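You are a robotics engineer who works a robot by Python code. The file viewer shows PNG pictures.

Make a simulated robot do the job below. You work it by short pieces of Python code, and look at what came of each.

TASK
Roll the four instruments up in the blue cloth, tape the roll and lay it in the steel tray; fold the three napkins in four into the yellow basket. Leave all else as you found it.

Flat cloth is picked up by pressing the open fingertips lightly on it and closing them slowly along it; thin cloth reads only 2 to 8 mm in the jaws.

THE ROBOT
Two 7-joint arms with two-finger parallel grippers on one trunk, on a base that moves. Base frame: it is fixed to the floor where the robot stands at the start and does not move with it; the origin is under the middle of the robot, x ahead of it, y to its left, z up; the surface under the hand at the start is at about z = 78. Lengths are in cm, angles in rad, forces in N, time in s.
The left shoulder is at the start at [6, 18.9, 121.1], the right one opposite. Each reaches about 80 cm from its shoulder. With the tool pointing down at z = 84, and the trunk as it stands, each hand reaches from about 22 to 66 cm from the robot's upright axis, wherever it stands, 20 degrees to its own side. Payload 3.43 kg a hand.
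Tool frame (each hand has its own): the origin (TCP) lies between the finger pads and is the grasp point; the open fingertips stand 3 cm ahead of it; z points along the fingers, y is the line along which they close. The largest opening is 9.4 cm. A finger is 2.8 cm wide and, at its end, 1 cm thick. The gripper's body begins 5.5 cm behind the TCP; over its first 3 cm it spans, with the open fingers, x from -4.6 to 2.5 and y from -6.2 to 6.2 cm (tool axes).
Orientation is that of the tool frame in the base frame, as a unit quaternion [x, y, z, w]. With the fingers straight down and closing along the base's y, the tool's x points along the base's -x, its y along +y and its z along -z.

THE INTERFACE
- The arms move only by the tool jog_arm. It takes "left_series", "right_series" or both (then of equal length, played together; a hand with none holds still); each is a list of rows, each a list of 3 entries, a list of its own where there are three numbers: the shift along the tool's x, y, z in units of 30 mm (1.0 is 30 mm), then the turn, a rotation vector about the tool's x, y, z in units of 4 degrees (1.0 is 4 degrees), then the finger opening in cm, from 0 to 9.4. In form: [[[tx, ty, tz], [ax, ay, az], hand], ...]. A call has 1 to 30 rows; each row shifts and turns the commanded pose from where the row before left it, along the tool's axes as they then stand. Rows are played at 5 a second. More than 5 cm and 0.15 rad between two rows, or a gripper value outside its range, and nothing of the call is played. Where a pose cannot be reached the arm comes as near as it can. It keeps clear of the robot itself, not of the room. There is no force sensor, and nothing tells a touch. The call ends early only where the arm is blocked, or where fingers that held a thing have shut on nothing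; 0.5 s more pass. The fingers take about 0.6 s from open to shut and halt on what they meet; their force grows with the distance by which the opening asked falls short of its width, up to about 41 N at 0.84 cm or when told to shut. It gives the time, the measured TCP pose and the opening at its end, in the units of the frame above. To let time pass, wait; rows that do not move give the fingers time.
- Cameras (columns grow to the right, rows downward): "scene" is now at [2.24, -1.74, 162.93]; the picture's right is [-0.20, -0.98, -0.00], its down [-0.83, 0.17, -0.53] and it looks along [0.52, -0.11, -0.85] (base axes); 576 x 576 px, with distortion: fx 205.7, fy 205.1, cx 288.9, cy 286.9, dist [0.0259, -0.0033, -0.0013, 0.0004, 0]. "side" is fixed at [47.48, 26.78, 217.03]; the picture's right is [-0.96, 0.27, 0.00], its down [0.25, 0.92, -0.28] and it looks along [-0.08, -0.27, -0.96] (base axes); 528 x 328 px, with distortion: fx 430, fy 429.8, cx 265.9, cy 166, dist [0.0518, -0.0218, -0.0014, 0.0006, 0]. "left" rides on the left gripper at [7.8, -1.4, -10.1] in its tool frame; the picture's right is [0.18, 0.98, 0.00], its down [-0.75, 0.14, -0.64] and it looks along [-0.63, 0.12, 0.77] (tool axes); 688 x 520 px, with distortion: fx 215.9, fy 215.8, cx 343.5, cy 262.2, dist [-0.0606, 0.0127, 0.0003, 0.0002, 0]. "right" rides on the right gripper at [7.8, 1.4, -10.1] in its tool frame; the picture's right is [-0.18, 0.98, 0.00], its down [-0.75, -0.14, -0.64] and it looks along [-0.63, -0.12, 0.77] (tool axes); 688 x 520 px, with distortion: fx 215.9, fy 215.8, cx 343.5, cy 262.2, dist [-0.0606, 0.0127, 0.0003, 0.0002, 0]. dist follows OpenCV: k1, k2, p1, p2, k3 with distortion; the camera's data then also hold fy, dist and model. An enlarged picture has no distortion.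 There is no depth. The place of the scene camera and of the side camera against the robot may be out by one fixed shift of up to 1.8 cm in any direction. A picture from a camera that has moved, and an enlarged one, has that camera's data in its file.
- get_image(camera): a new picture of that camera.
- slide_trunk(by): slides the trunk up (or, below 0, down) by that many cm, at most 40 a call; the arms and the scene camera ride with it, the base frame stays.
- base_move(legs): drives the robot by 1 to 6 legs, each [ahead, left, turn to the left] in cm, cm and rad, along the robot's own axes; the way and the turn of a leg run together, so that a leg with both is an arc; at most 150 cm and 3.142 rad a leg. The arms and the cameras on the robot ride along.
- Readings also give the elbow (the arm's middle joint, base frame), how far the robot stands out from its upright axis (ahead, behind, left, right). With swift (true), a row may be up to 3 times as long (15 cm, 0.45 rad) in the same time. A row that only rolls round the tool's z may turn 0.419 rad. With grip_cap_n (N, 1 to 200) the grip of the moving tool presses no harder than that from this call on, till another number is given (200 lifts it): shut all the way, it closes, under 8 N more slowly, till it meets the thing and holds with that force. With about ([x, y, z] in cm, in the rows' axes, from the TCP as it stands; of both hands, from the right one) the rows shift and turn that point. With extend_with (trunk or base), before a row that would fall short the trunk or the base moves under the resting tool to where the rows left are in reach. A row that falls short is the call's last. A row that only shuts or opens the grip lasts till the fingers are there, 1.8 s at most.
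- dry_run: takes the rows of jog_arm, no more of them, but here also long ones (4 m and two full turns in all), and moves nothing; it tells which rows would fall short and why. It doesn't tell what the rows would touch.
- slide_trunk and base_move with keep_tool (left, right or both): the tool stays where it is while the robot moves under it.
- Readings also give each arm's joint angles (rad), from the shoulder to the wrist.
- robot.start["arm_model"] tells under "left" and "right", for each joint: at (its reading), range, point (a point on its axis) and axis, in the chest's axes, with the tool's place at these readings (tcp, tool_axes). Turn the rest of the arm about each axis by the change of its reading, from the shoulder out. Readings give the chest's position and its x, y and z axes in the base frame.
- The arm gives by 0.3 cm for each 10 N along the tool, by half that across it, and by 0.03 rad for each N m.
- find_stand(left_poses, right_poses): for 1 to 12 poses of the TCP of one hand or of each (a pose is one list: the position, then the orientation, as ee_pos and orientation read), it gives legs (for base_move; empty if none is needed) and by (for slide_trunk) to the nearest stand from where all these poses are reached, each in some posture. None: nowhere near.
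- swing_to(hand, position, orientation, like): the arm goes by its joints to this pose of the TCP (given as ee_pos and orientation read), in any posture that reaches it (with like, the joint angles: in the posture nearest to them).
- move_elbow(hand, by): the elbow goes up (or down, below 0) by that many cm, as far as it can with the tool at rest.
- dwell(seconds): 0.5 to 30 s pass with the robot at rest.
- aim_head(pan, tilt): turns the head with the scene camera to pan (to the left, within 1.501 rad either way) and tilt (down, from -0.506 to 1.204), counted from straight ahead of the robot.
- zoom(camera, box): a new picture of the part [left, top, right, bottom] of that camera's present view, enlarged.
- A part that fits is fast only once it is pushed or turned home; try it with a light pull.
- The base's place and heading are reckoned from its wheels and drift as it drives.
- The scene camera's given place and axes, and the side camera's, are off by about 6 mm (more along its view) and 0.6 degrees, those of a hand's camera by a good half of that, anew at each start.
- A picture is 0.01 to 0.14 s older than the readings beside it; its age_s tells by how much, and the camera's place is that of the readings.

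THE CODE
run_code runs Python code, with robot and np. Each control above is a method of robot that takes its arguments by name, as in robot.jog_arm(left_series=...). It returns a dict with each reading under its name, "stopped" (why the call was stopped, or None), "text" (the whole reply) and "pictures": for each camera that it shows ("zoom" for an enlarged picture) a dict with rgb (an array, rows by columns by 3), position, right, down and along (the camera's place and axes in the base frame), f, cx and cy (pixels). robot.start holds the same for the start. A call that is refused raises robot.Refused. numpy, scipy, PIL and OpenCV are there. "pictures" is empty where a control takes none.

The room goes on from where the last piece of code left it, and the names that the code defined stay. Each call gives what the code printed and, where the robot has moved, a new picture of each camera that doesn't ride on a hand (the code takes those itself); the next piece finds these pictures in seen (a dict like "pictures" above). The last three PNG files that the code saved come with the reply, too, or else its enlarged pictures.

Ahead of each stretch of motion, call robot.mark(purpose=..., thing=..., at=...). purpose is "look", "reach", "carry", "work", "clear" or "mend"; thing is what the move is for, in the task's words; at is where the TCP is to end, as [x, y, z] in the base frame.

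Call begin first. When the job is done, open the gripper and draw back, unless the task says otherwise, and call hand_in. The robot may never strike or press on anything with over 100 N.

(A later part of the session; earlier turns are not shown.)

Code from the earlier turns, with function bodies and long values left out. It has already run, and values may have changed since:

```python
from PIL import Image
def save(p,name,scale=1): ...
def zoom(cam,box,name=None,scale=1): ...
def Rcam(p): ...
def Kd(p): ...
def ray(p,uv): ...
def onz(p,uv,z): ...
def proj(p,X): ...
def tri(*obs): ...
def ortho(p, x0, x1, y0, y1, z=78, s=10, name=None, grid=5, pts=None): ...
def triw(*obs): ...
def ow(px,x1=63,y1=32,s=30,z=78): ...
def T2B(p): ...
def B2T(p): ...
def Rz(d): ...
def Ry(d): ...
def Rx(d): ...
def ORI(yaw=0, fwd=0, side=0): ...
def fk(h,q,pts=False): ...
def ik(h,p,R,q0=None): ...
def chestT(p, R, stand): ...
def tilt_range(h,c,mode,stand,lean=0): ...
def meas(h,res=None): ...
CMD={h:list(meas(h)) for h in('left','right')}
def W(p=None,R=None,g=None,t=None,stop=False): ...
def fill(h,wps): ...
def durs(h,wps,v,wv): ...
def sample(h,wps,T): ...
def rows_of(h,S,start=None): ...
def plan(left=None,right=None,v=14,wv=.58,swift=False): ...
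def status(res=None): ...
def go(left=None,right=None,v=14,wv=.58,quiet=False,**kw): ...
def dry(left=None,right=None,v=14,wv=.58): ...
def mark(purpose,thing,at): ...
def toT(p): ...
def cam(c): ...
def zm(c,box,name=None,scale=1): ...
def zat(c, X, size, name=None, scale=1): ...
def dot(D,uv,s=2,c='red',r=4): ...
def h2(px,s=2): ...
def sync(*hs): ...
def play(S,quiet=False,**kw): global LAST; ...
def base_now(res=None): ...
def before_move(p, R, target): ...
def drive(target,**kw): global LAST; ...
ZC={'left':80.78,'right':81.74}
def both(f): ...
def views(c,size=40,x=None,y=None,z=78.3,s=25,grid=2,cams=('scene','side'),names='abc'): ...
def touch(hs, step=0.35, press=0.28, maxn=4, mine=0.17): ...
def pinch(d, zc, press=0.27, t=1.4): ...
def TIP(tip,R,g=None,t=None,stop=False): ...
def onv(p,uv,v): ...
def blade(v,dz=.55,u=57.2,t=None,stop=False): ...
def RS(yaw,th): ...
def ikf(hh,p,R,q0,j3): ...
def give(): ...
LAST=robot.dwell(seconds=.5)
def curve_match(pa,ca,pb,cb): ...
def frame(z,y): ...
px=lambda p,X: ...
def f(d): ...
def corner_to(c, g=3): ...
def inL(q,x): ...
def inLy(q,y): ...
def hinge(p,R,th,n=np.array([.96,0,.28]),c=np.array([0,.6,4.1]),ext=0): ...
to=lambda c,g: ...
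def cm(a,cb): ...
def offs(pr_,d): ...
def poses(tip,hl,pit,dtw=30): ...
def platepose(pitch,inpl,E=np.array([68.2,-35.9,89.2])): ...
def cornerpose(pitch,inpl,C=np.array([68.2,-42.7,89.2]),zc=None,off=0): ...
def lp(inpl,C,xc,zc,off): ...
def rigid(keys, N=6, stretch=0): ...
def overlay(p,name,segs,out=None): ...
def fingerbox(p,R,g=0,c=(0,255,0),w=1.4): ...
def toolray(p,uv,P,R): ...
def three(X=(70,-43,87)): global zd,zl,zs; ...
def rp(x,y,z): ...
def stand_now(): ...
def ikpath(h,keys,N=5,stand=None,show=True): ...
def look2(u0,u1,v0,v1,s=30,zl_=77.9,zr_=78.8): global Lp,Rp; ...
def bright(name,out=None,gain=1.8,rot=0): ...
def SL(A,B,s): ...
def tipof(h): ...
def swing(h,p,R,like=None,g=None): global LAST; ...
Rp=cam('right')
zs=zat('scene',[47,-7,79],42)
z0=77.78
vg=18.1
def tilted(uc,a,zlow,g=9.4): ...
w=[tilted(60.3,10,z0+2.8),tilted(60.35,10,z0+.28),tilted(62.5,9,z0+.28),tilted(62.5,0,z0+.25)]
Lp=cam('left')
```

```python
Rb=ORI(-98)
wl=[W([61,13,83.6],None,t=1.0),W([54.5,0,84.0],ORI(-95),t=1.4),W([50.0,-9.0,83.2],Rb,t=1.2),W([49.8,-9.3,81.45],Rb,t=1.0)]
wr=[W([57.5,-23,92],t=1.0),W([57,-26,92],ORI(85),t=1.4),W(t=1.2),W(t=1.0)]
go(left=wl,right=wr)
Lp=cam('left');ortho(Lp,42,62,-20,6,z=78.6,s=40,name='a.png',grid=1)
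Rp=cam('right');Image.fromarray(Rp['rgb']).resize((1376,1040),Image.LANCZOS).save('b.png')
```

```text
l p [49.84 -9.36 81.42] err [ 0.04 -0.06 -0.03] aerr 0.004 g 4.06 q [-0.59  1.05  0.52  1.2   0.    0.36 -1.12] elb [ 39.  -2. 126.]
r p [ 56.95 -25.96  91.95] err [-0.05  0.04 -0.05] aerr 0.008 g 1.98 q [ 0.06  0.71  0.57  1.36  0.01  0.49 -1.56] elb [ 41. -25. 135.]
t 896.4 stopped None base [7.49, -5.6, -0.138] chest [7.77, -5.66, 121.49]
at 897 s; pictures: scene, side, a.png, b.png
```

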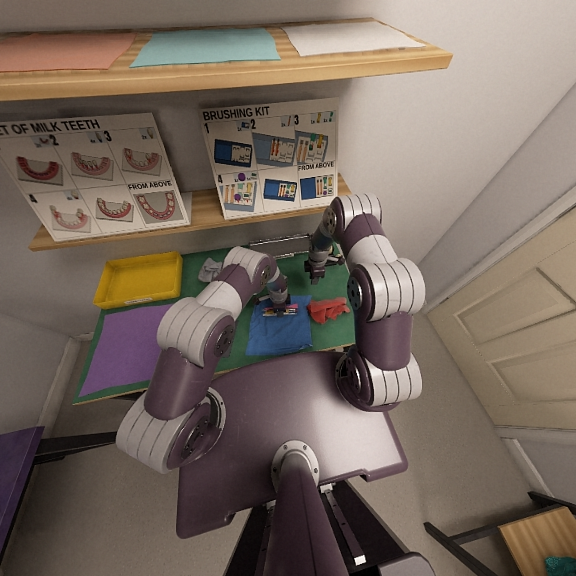

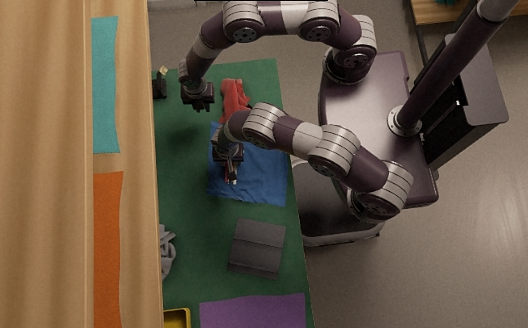

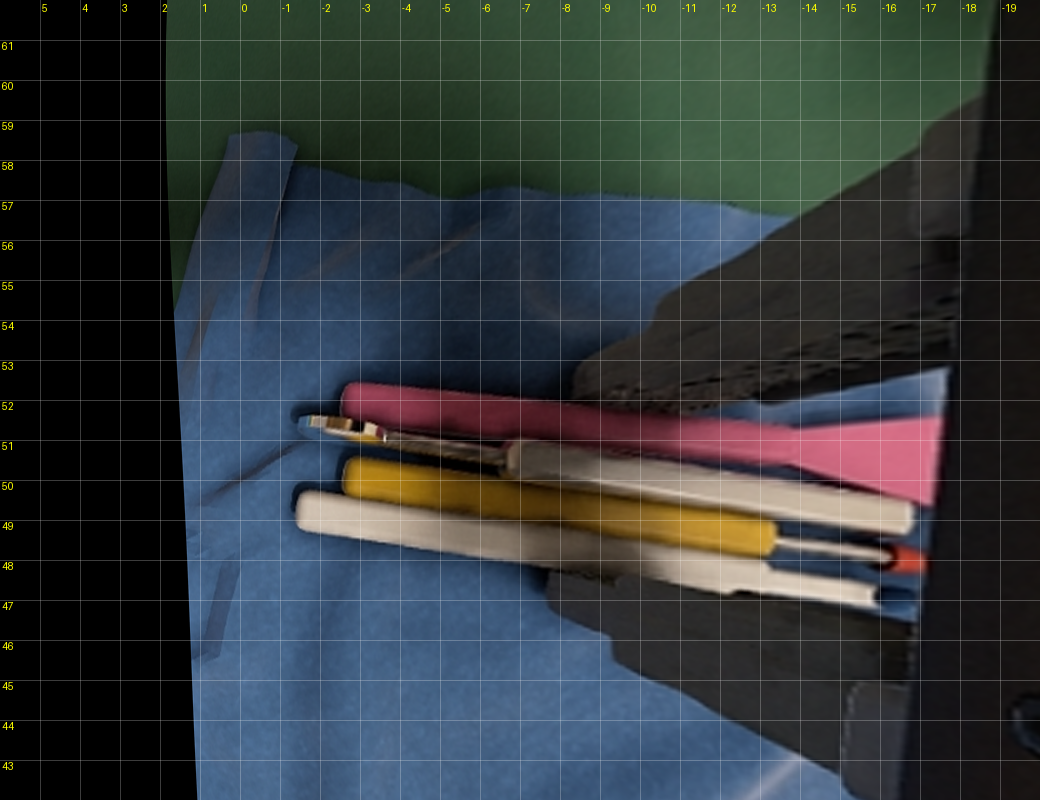

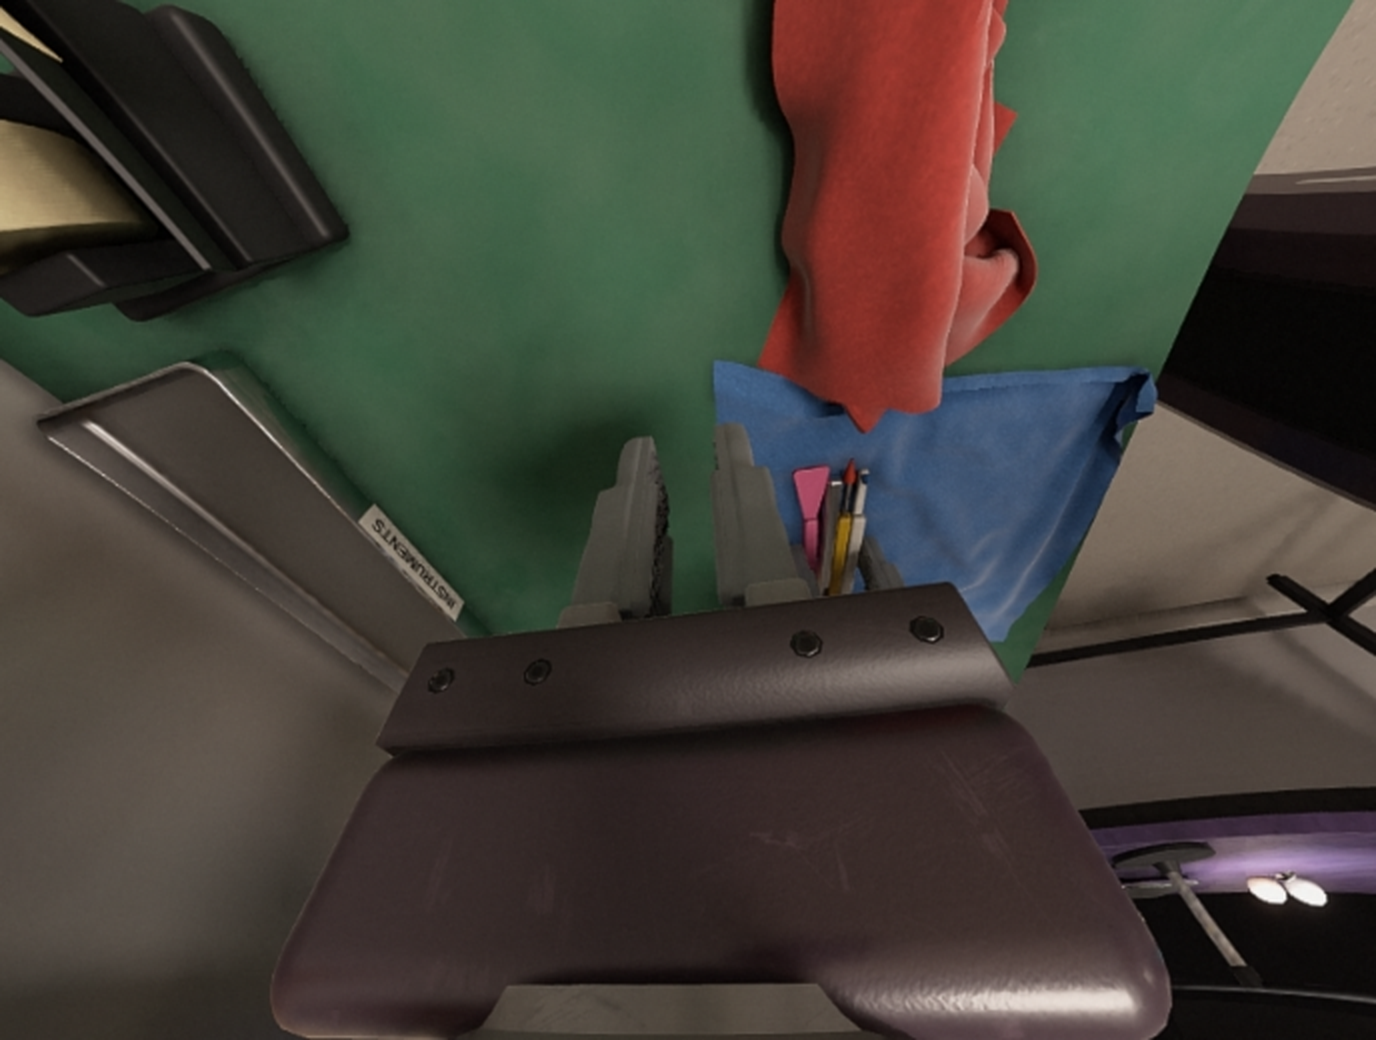

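```python
go(left=[W([49.75,-9.7,81.22],t=.6,stop=True),W(g=4.9,t=.6)],grip_cap_n=200,quiet=True)
mark('reach','blue cloth',[57,-3.5,82.5])
wl=[W([49.8,-9.6,84.5],t=.6),W([55.5,-4.2,84.5],ORI(-99),2.9,t=1.0),W([56.6,-3.6,83.0],t=.4)]
wr=[W([57,-25,89],t=.6),W([55.8,-22.4,85.5],ORI(80),2.9,t=1.0),W([55.4,-22.0,83.9],t=.4)]
go(left=wl,right=wr)
Lp=cam('left');ortho(Lp,44,64,-16,6,z=78.0,s=45,name='a.png',grid=1)
Rp=cam('right');ortho(Rp,44,64,-30,-8,z=78.8,s=45,name='b.png',grid=1)
zs=zat('scene',[50,-9,79],34,'c.png',2)
```

```text
l p [56.59 -3.59 83.01] err [-0.01  0.01  0.01] aerr 0.005 g 2.94 q [-0.4   1.09  0.44  1.11 -0.    0.49 -1.32] elb [ 42.   3. 126.]
r p [ 55.36 -21.97  83.88] err [-0.04  0.03 -0.02] aerr 0.005 g 2.87 q [-0.04  0.9   0.62  1.27 -0.    0.35 -1.36] elb [ 43. -22. 129.]
t 903.2 stopped None base [7.49, -5.6, -0.138] chest [7.8, -5.63, 121.49]
at 903 s; pictures: scene, side, a.png, b.png, c.png
```

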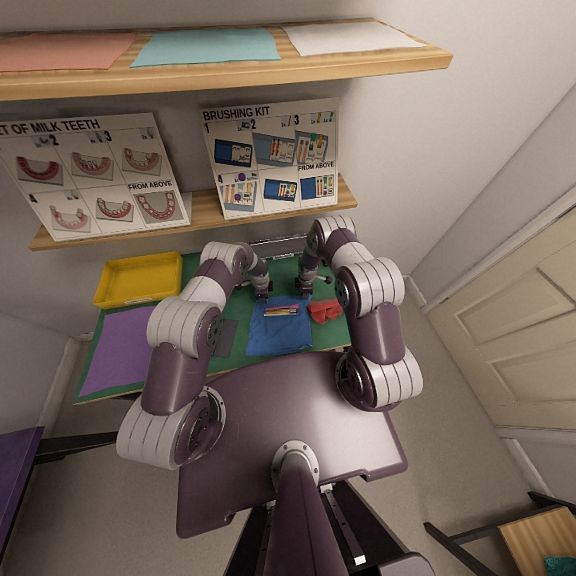

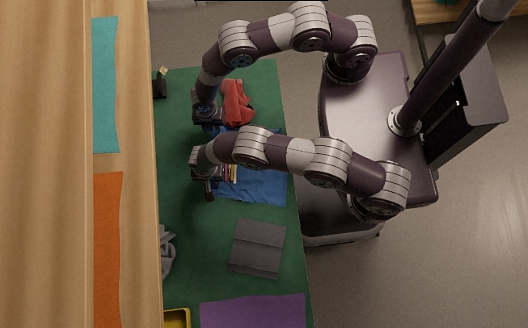

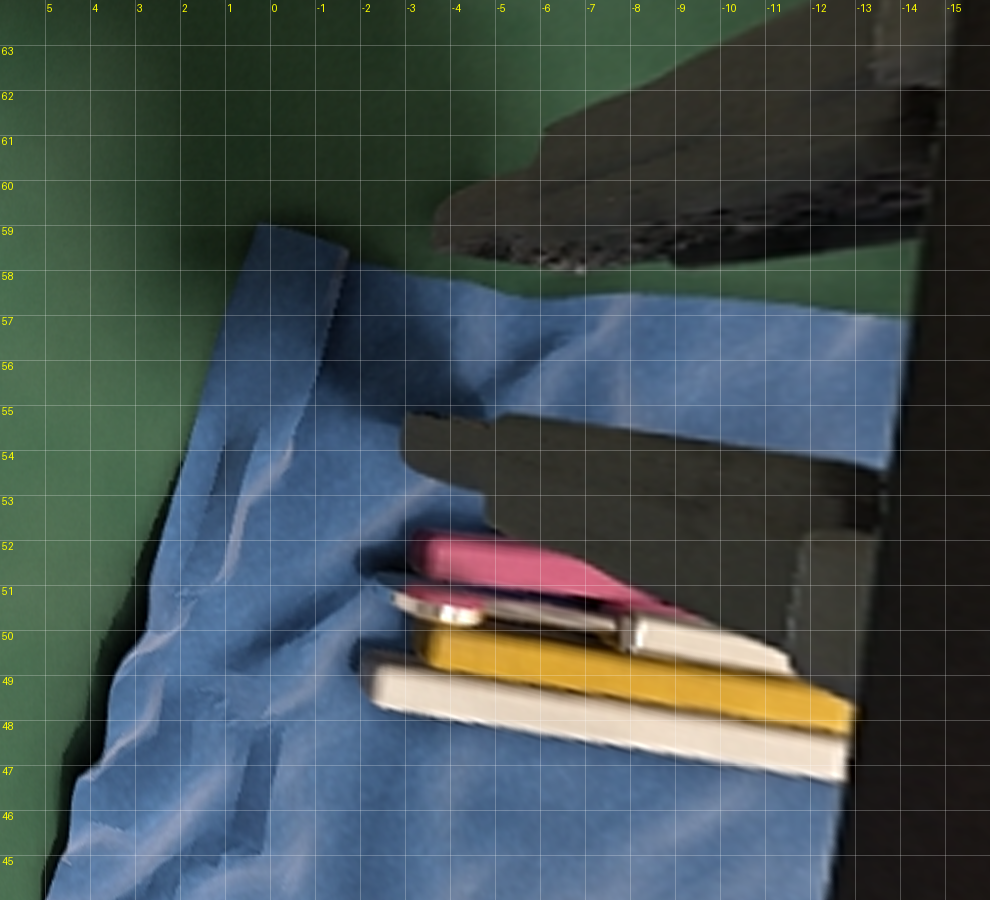

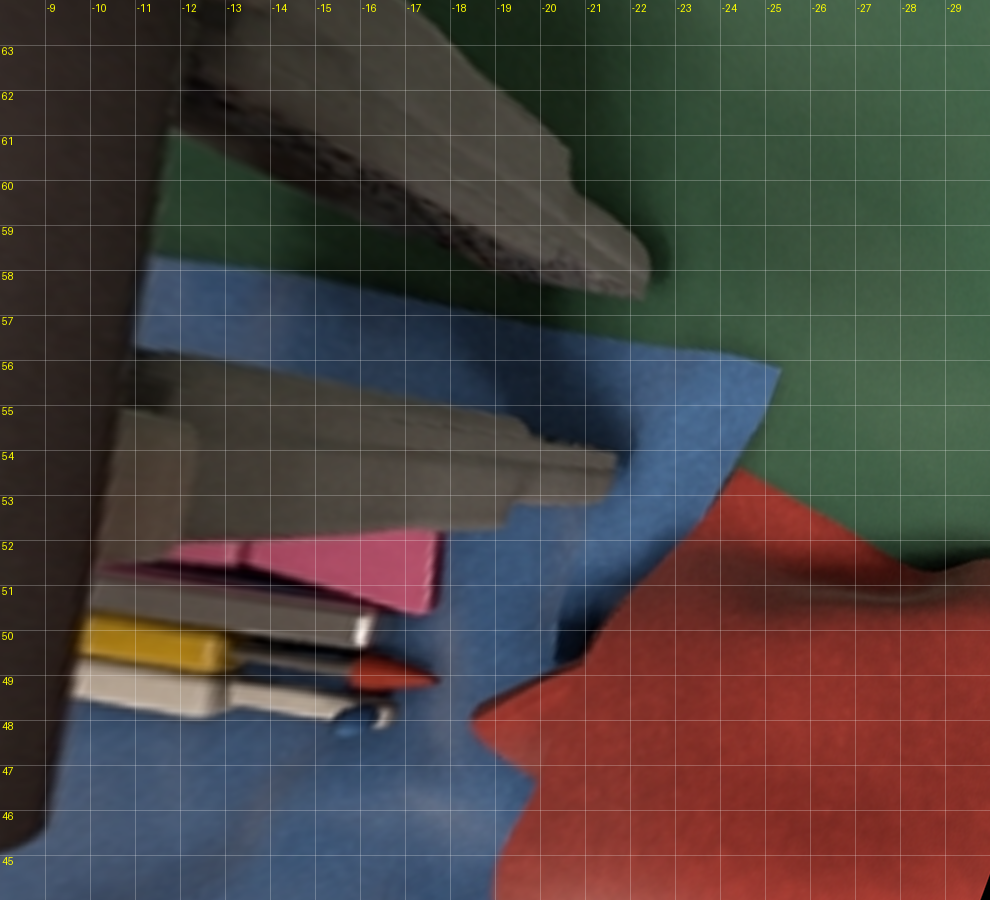

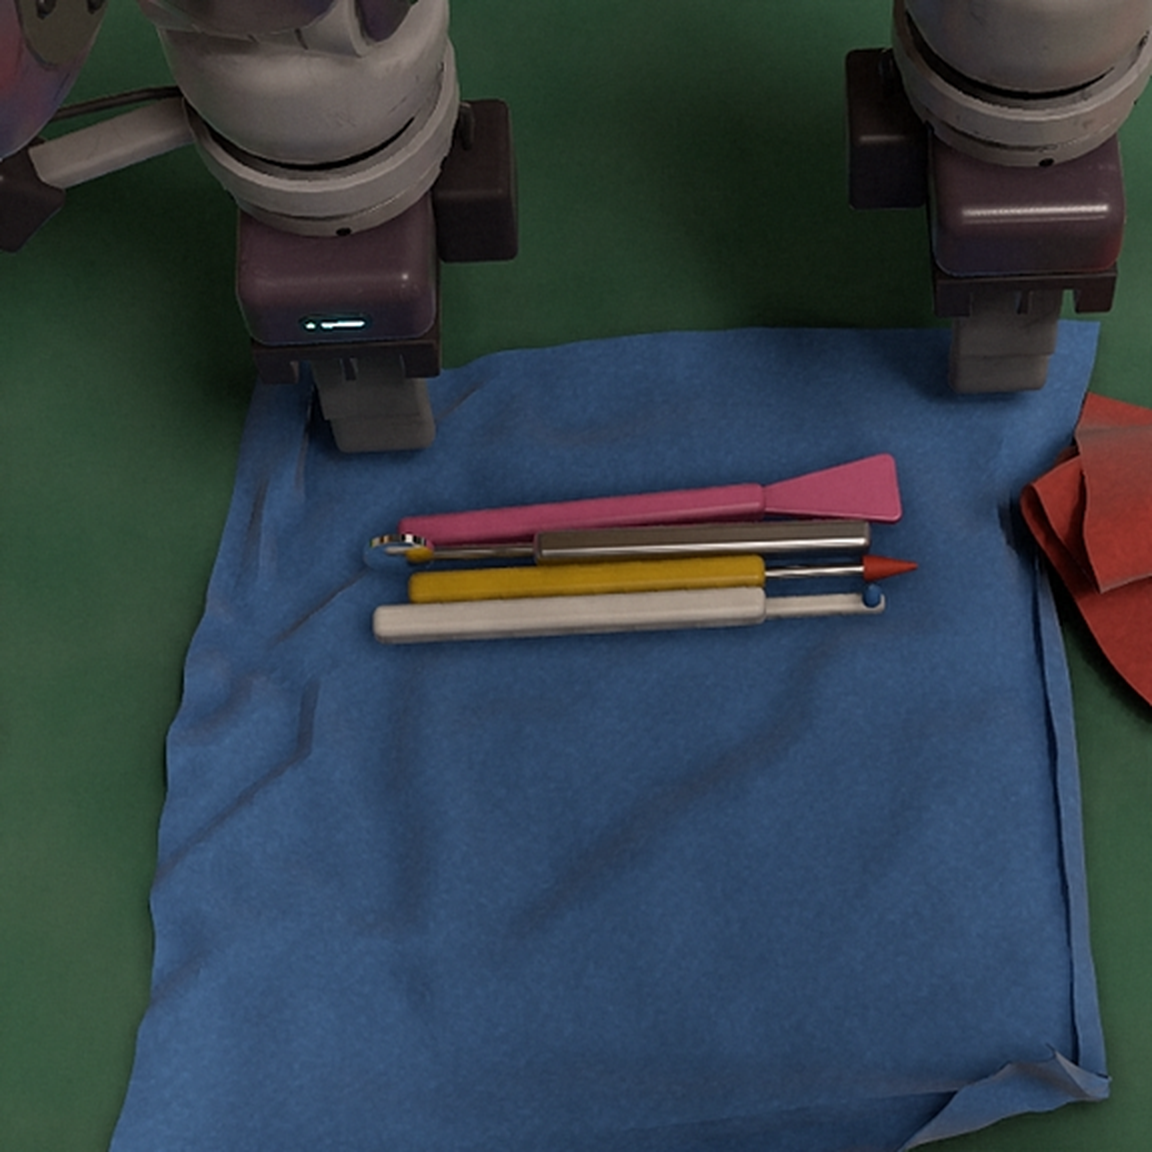

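```python
go(left=[W([56.85,-3.4,ZC['left']-.25],t=.8),W(t=.2)],right=[W([55.4,-22.0,ZC['right']-.35],t=.8),W(t=.2)],quiet=True)
zc=touch(['left','right'])
pinch({'left':[-1.2,.19],'right':[-1.2,.2]},zc)
zat('left',tipof('left'),10,'a.png',1);zat('right',tipof('right'),10,'b.png',1);zs=zat('scene',[50,-9,79],34,'c.png',2)
```

```text
touch {'left': 80.74, 'right': 81.64} {'left': 0.21, 'right': 0.25}
l p [55.96 -3.31 80.78] err [ 0.31 -0.1   0.31] aerr 0.007 g 0.23 q [-0.4   1.14  0.46  1.1  -0.01  0.44 -1.32] elb [ 42.   3. 124.]
r p [ 54.43 -21.77  81.64] err [0.23 0.03 0.27] aerr 0.007 g 0.46 q [-0.04  0.94  0.64  1.26 -0.    0.29 -1.36] elb [ 43. -22. 127.]
t 907.0 stopped None base [7.5, -5.6, -0.138] chest [7.8, -5.62, 121.51]
at 907 s; pictures: scene, side, a.png, b.png, c.png
```

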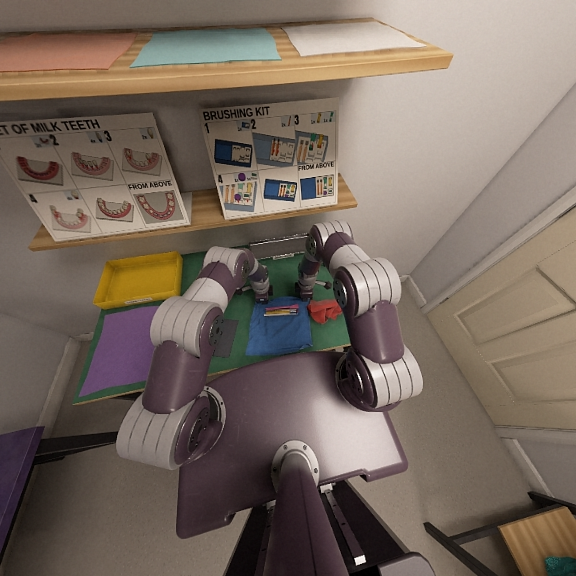

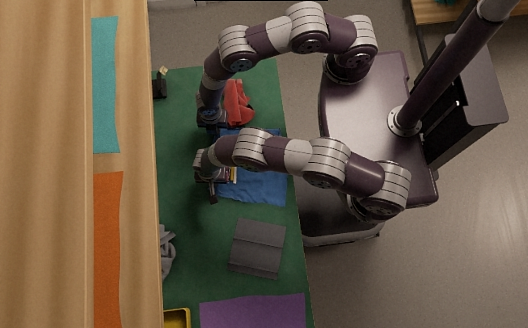

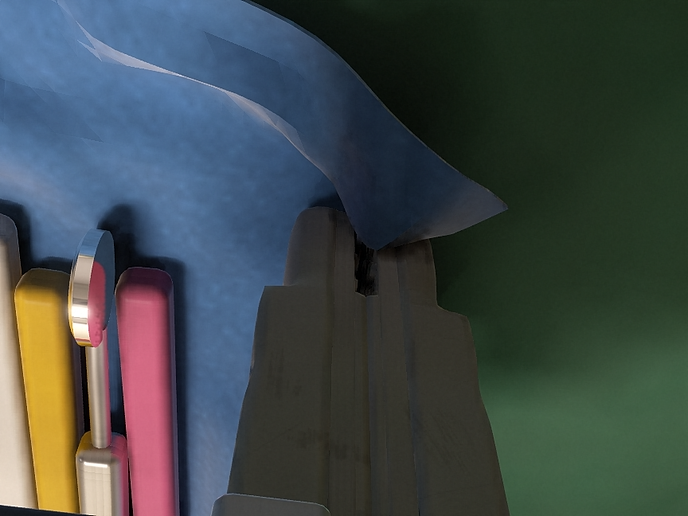

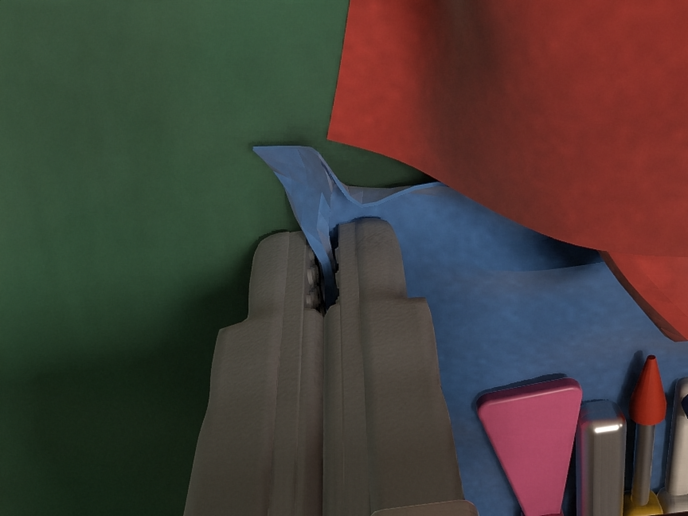

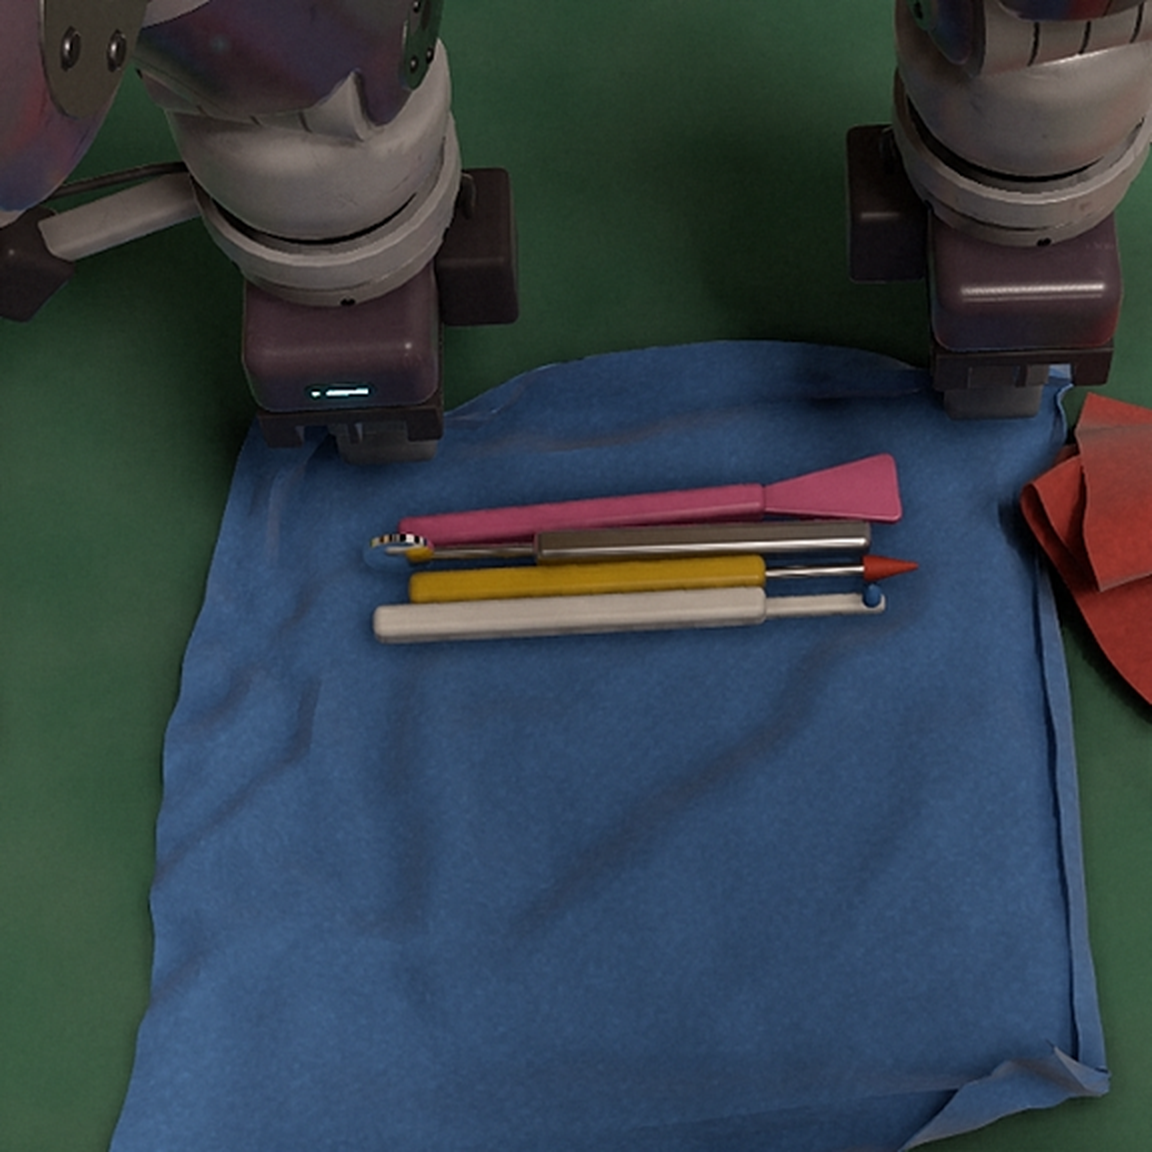

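```python
mark('work','blue cloth',[60,1.2,81.3])
wl=[W([56.1,-3.0,ZC['left']+.5],t=.4),W([57.8,-.3,ZC['left']+.5],ORI(-95),t=1.0),W([60.2,1.3,ZC['left']+.5],ORI(-90),t=1.2)]
wr=[W([54.7,-21.6,ZC['right']+.4],t=.4),W([57.3,-19.0,ZC['right']+.4],ORI(85),t=1.0),W([60.8,-17.4,ZC['right']+.4],ORI(90),t=1.2)]
go(left=wl,right=wr)
zs=zat('scene',[50,-6,79],40);ortho(zs,32,66,-24,12,z=78.7,s=30,name='a.png',grid=2)
Lp=cam('left');ortho(Lp,48,64,-14,10,z=78.5,s=40,name='b.png',grid=1)
Rp=cam('right');ortho(Rp,48,64,-26,-4,z=79.3,s=40,name='c.png',grid=1)
```

```text
l p [60.22  1.3  81.34] err [ 0.02 -0.    0.06] aerr 0.007 g 0.23 q [-0.28  1.21  0.39  1.   -0.    0.55 -1.3 ] elb [ 44.   6. 123.]
r p [ 60.79 -17.4   82.19] err [-0.01 -0.    0.05] aerr 0.004 g 0.46 q [-0.13  1.13  0.47  1.02 -0.    0.52 -1.44] elb [ 44. -19. 124.]
t 910.5 stopped None base [7.49, -5.59, -0.138] chest [7.82, -5.6, 121.5]
at 911 s; pictures: scene, side, a.png, b.png, c.png
```

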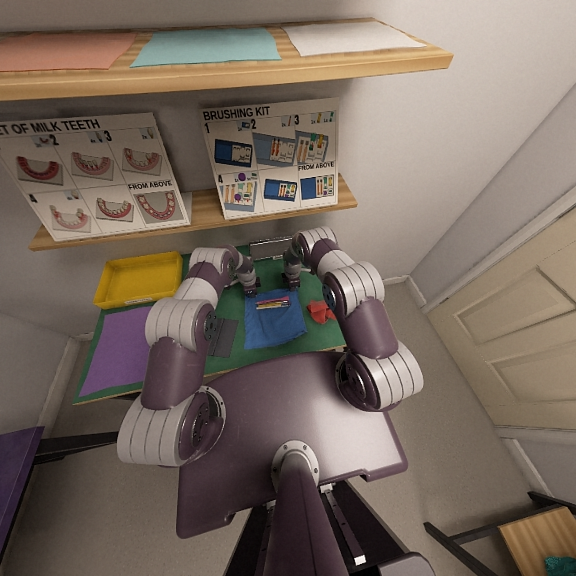

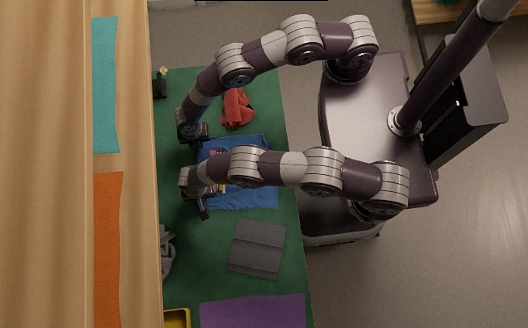

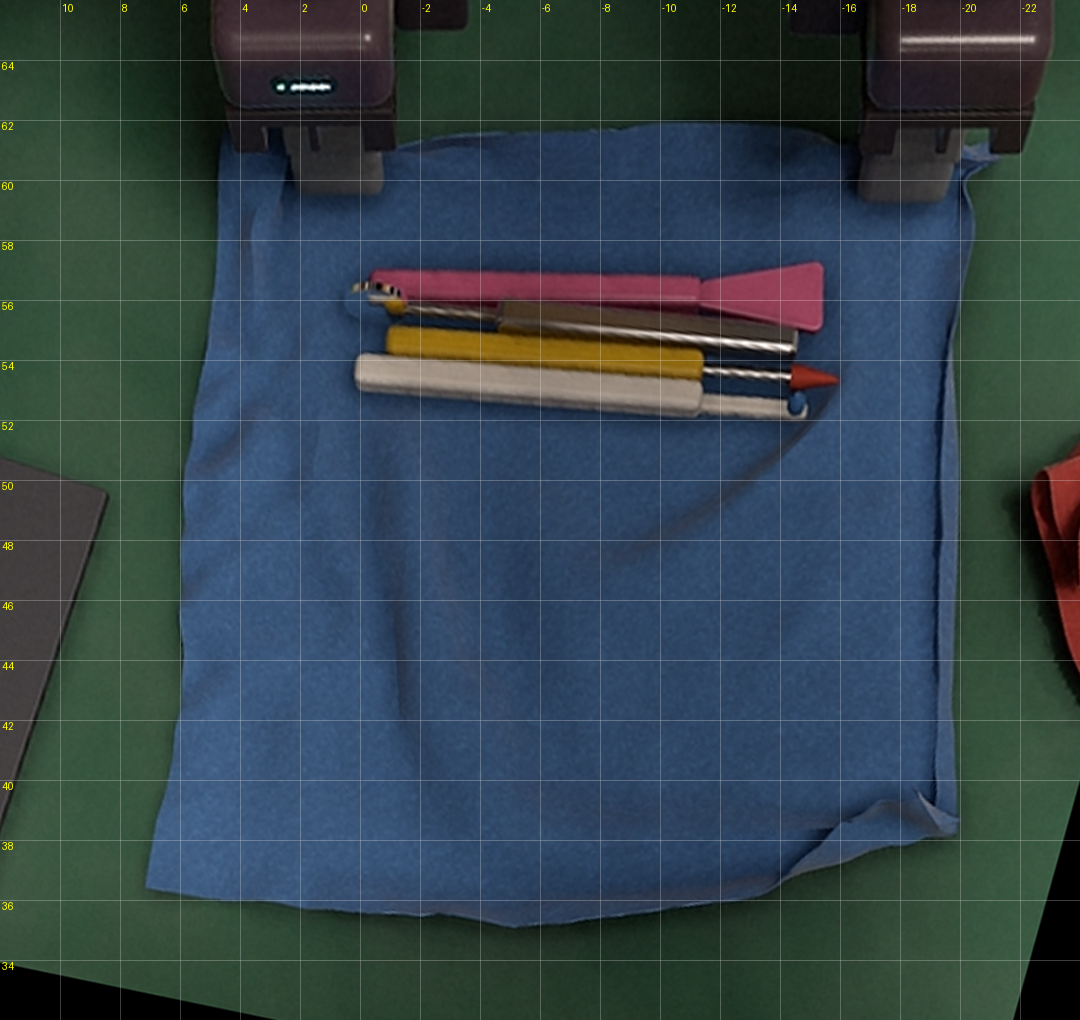

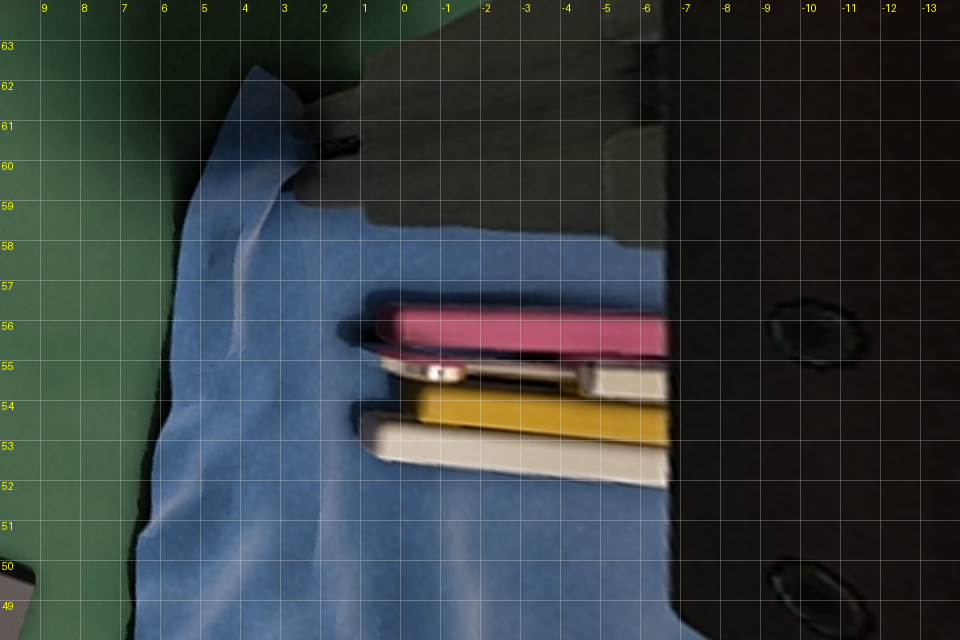

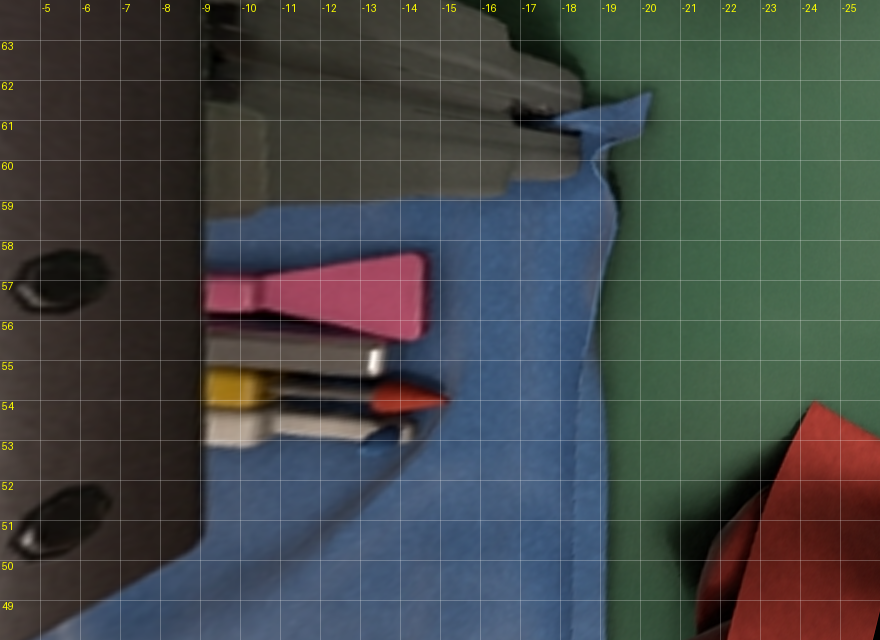

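```python
Z0={'left':77.78,'right':78.65};YAW={'left':-90,'right':90};DU={'left':0,'right':.6}
V={'left':1.6,'right':-17.3}
def both(f): return dict(left=f('left'),right=f('right'))
def arc(h,pts): return [TIP([u+DU[h],V[h],Z0[h]+dz],ORI(YAW[h],a),t=t) for u,dz,a,t in pts]
mark('work','blue cloth',[51,1.6,82.5])
go(**both(lambda h:arc(h,[(59.3,2.2,5,.6),(57.3,3.7,12,.6),(55,3.6,20,.6),(53,2.8,27,.6),(51.6,2.2,30,.6)])))
zs=zat('scene',[53,-6,79],30,'a.png',2)
zat('left',[54,0,80],12,'b.png',2);zat('right',[54.5,-16,81],12,'c.png',2)
```

```text
STOPPED rows 0 15 None [('right hand out of reach, approached as far as the arm can', 'row 11 (row 11: joint 3 at its end (1 is at the shoulder); short by 0.8 cm and 0.035 rad)')]
l p [52.33  1.6  83.65] err [ 2.23 -0.    1.07] aerr 0.091 g 0.23 q [-0.41  0.35  1.65  0.74 -1.61  0.17  0.42] elb [ 31.   7. 126.]
r p [ 53.68 -17.28  84.85] err [2.98 0.02 1.4 ] aerr 0.126 g 0.26 q [-0.19  0.29  1.62  0.83 -1.54  0.07  0.14] elb [ 32. -20. 128.]
t 913.3 stopped None base [7.49, -5.6, -0.138] chest [7.66, -5.58, 120.84]
Traceback (most recent call last):
  File "code290", line 6, in <module>
    go(**both(lambda h:arc(h,[(59.3,2.2,5,.6),(57.3,3.7,12,.6),(55,3.6,20,.6),(53,2.8,27,.6),(51.6,2.2,30,.6)])))
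    ~~^^^^^^^^^^^^^^^^^^^^^^^^^^^^^^^^^^^^^^^^^^^^^^^^^^^^^^^^^^^^^^^^^^^^^^^^^^^^^^^^^^^^^^^^^^^^^^^^^^^^^^^^^^^
  File "code11", line 82, in go
    return play(plan(left,right,v,wv,kw.get('swift',False)),quiet,**kw)
  File "code24", line 12, in play
    raise RuntimeError('stopped')
RuntimeError: stopped
at 913 s; pictures: scene, side
```

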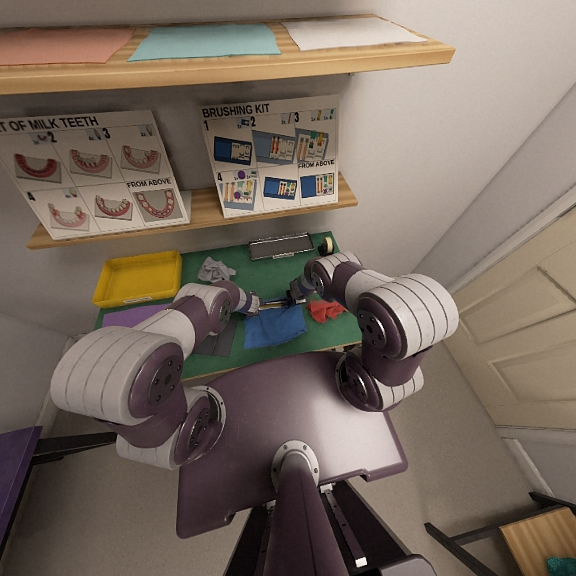

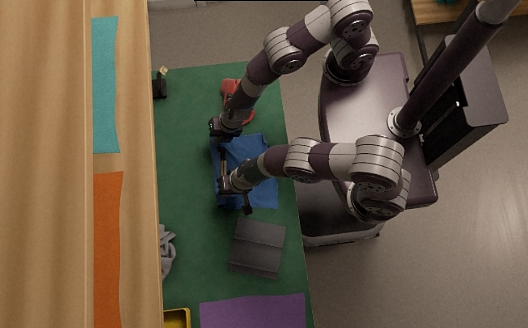

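```python
CMD['left'][2]=0;CMD['right'][2]=0
print(tipof('left'),tipof('right'),CMD['left'][1][:,2].round(2),CMD['right'][1][:,2].round(2))
zs=zat('scene',[53,-6,79],30,'a.png',2)
zat('left',[54,0,80],12,'b.png',2);zat('right',[54.5,-16,81],12,'c.png',2)
```

```text
[53.58562488  1.59795475 80.92675415] [ 54.84648715 -17.26390669  82.08445236] [ 0.42  0.   -0.91] [ 0.39  0.   -0.92]
at 919 s; pictures: a.png, b.png, c.png
```

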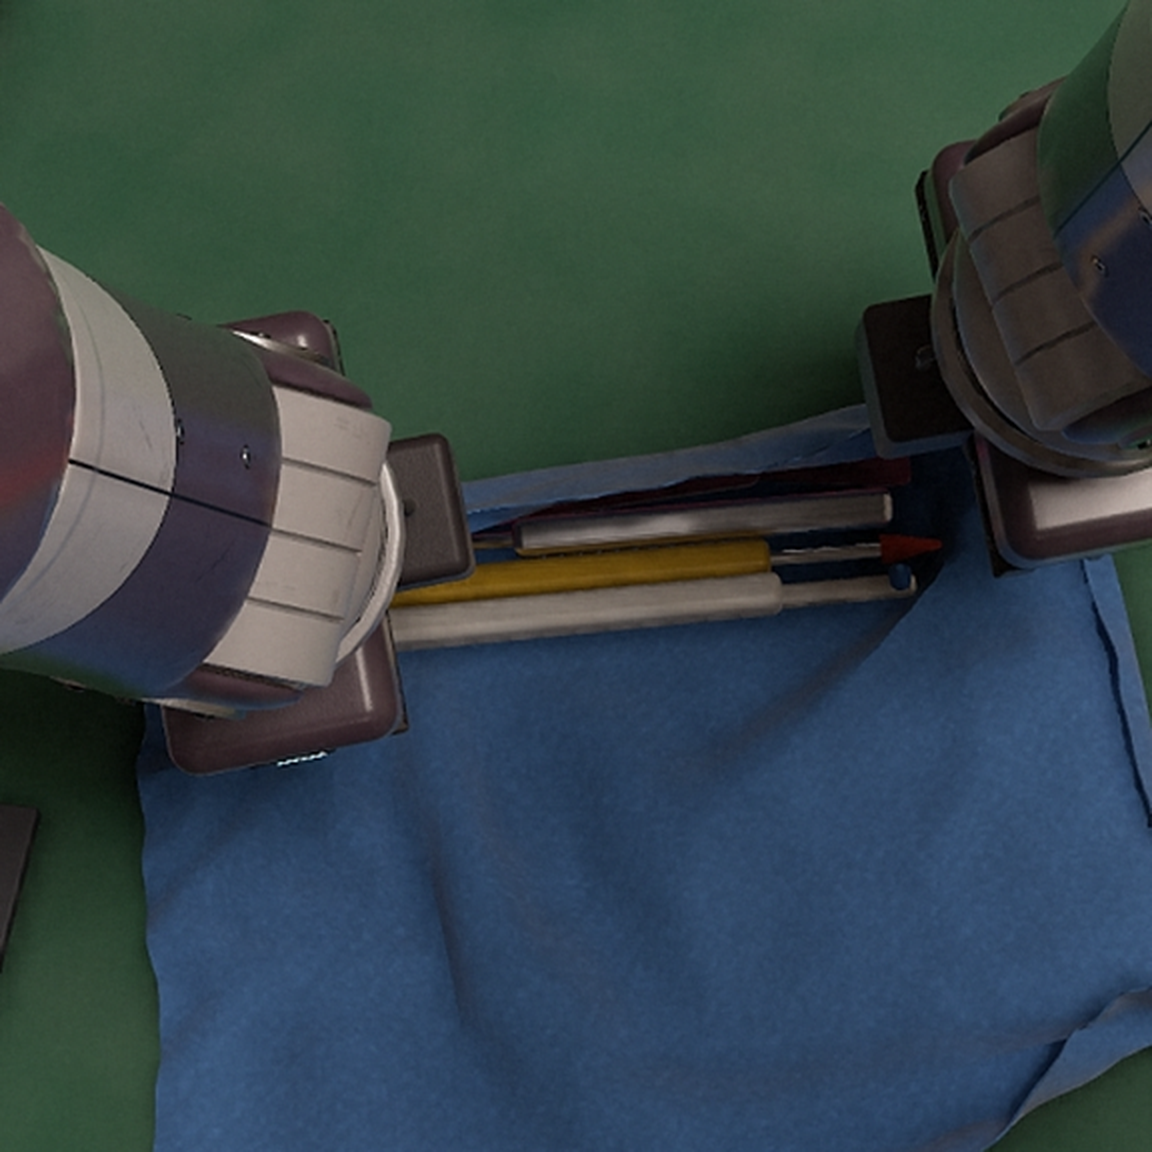

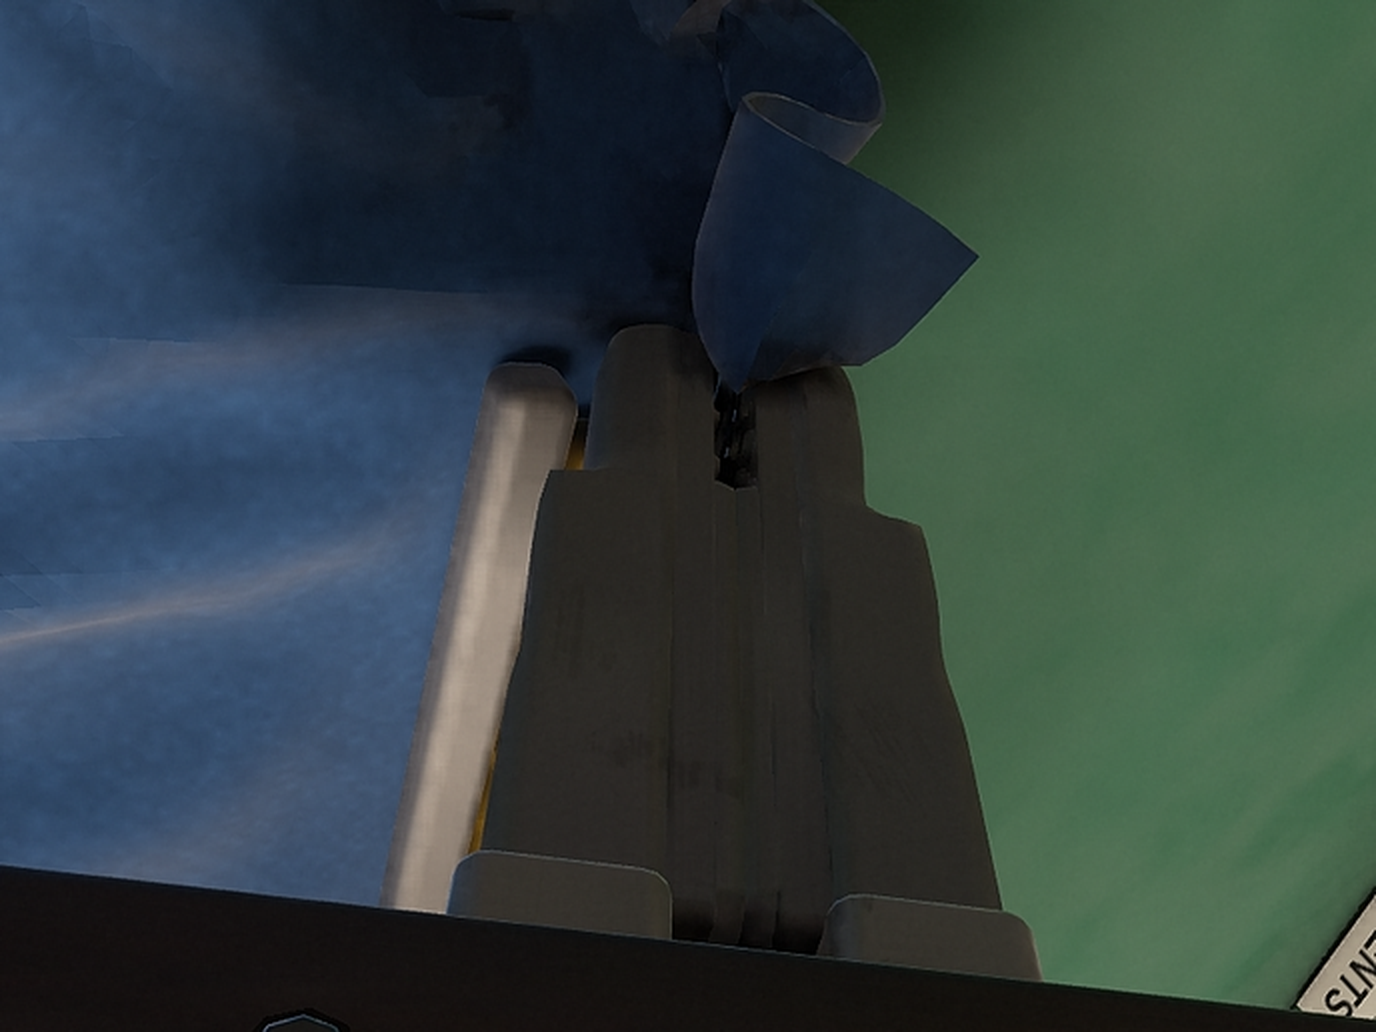

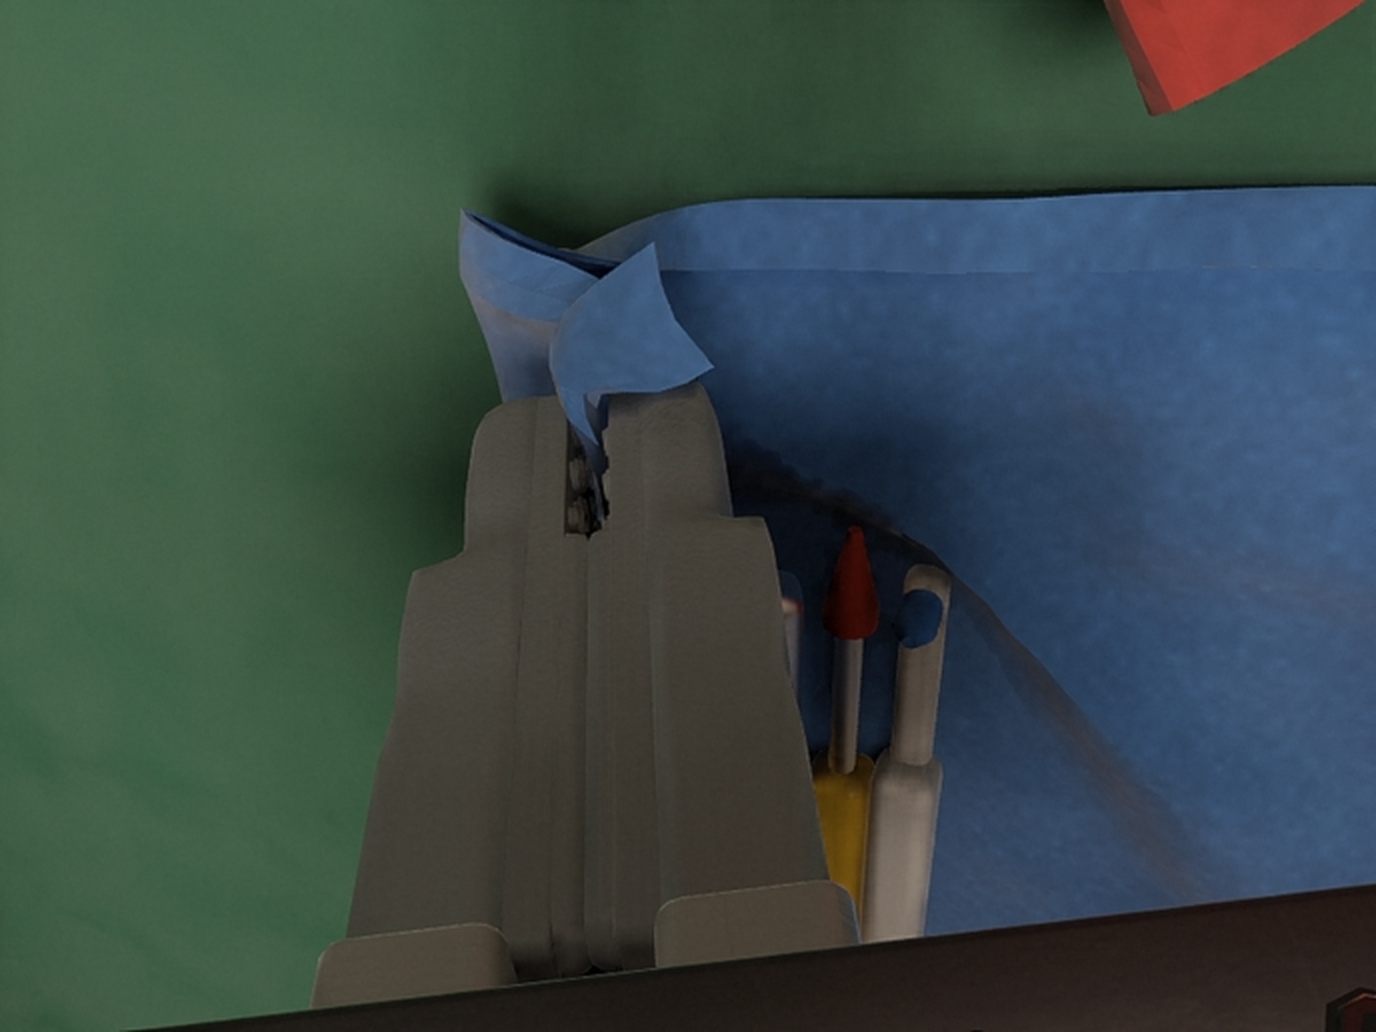

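```python
V={'left':1.8,'right':-17.3}
wps=both(lambda h:arc(h,[(53.0,3.1,16,.8),(51.8,2.8,9,.8),(50.6,2.1,6,.8)]))
r_=dry(**wps)
if 'every row' in r_['text']:
    go(**wps)
    zs=zat('scene',[53,-6,79],30,'a.png',2)
    zat('left',[53,0,80],12,'b.png',2);zat('right',[53.5,-16,81],12,'c.png',2)
```

```text
12 rows; every row is in reach
l p [50.3   1.81 82.8 ] err [ 0.01  0.01 -0.06] aerr 0.004 g 0.23 q [-0.36  0.99  0.35  1.69 -1.27  0.04  0.06] elb [ 42.   4. 130.]
r p [ 50.87 -17.3   83.73] err [-0.02 -0.   -0.  ] aerr 0.007 g 0.26 q [-0.18  0.88  0.49  1.66 -1.41  0.02  0.02] elb [ 42. -18. 131.]
t 923.9 stopped None base [7.49, -5.6, -0.138] chest [7.78, -5.57, 120.83]
at 927 s; pictures: scene, side, a.png, b.png, c.png
```

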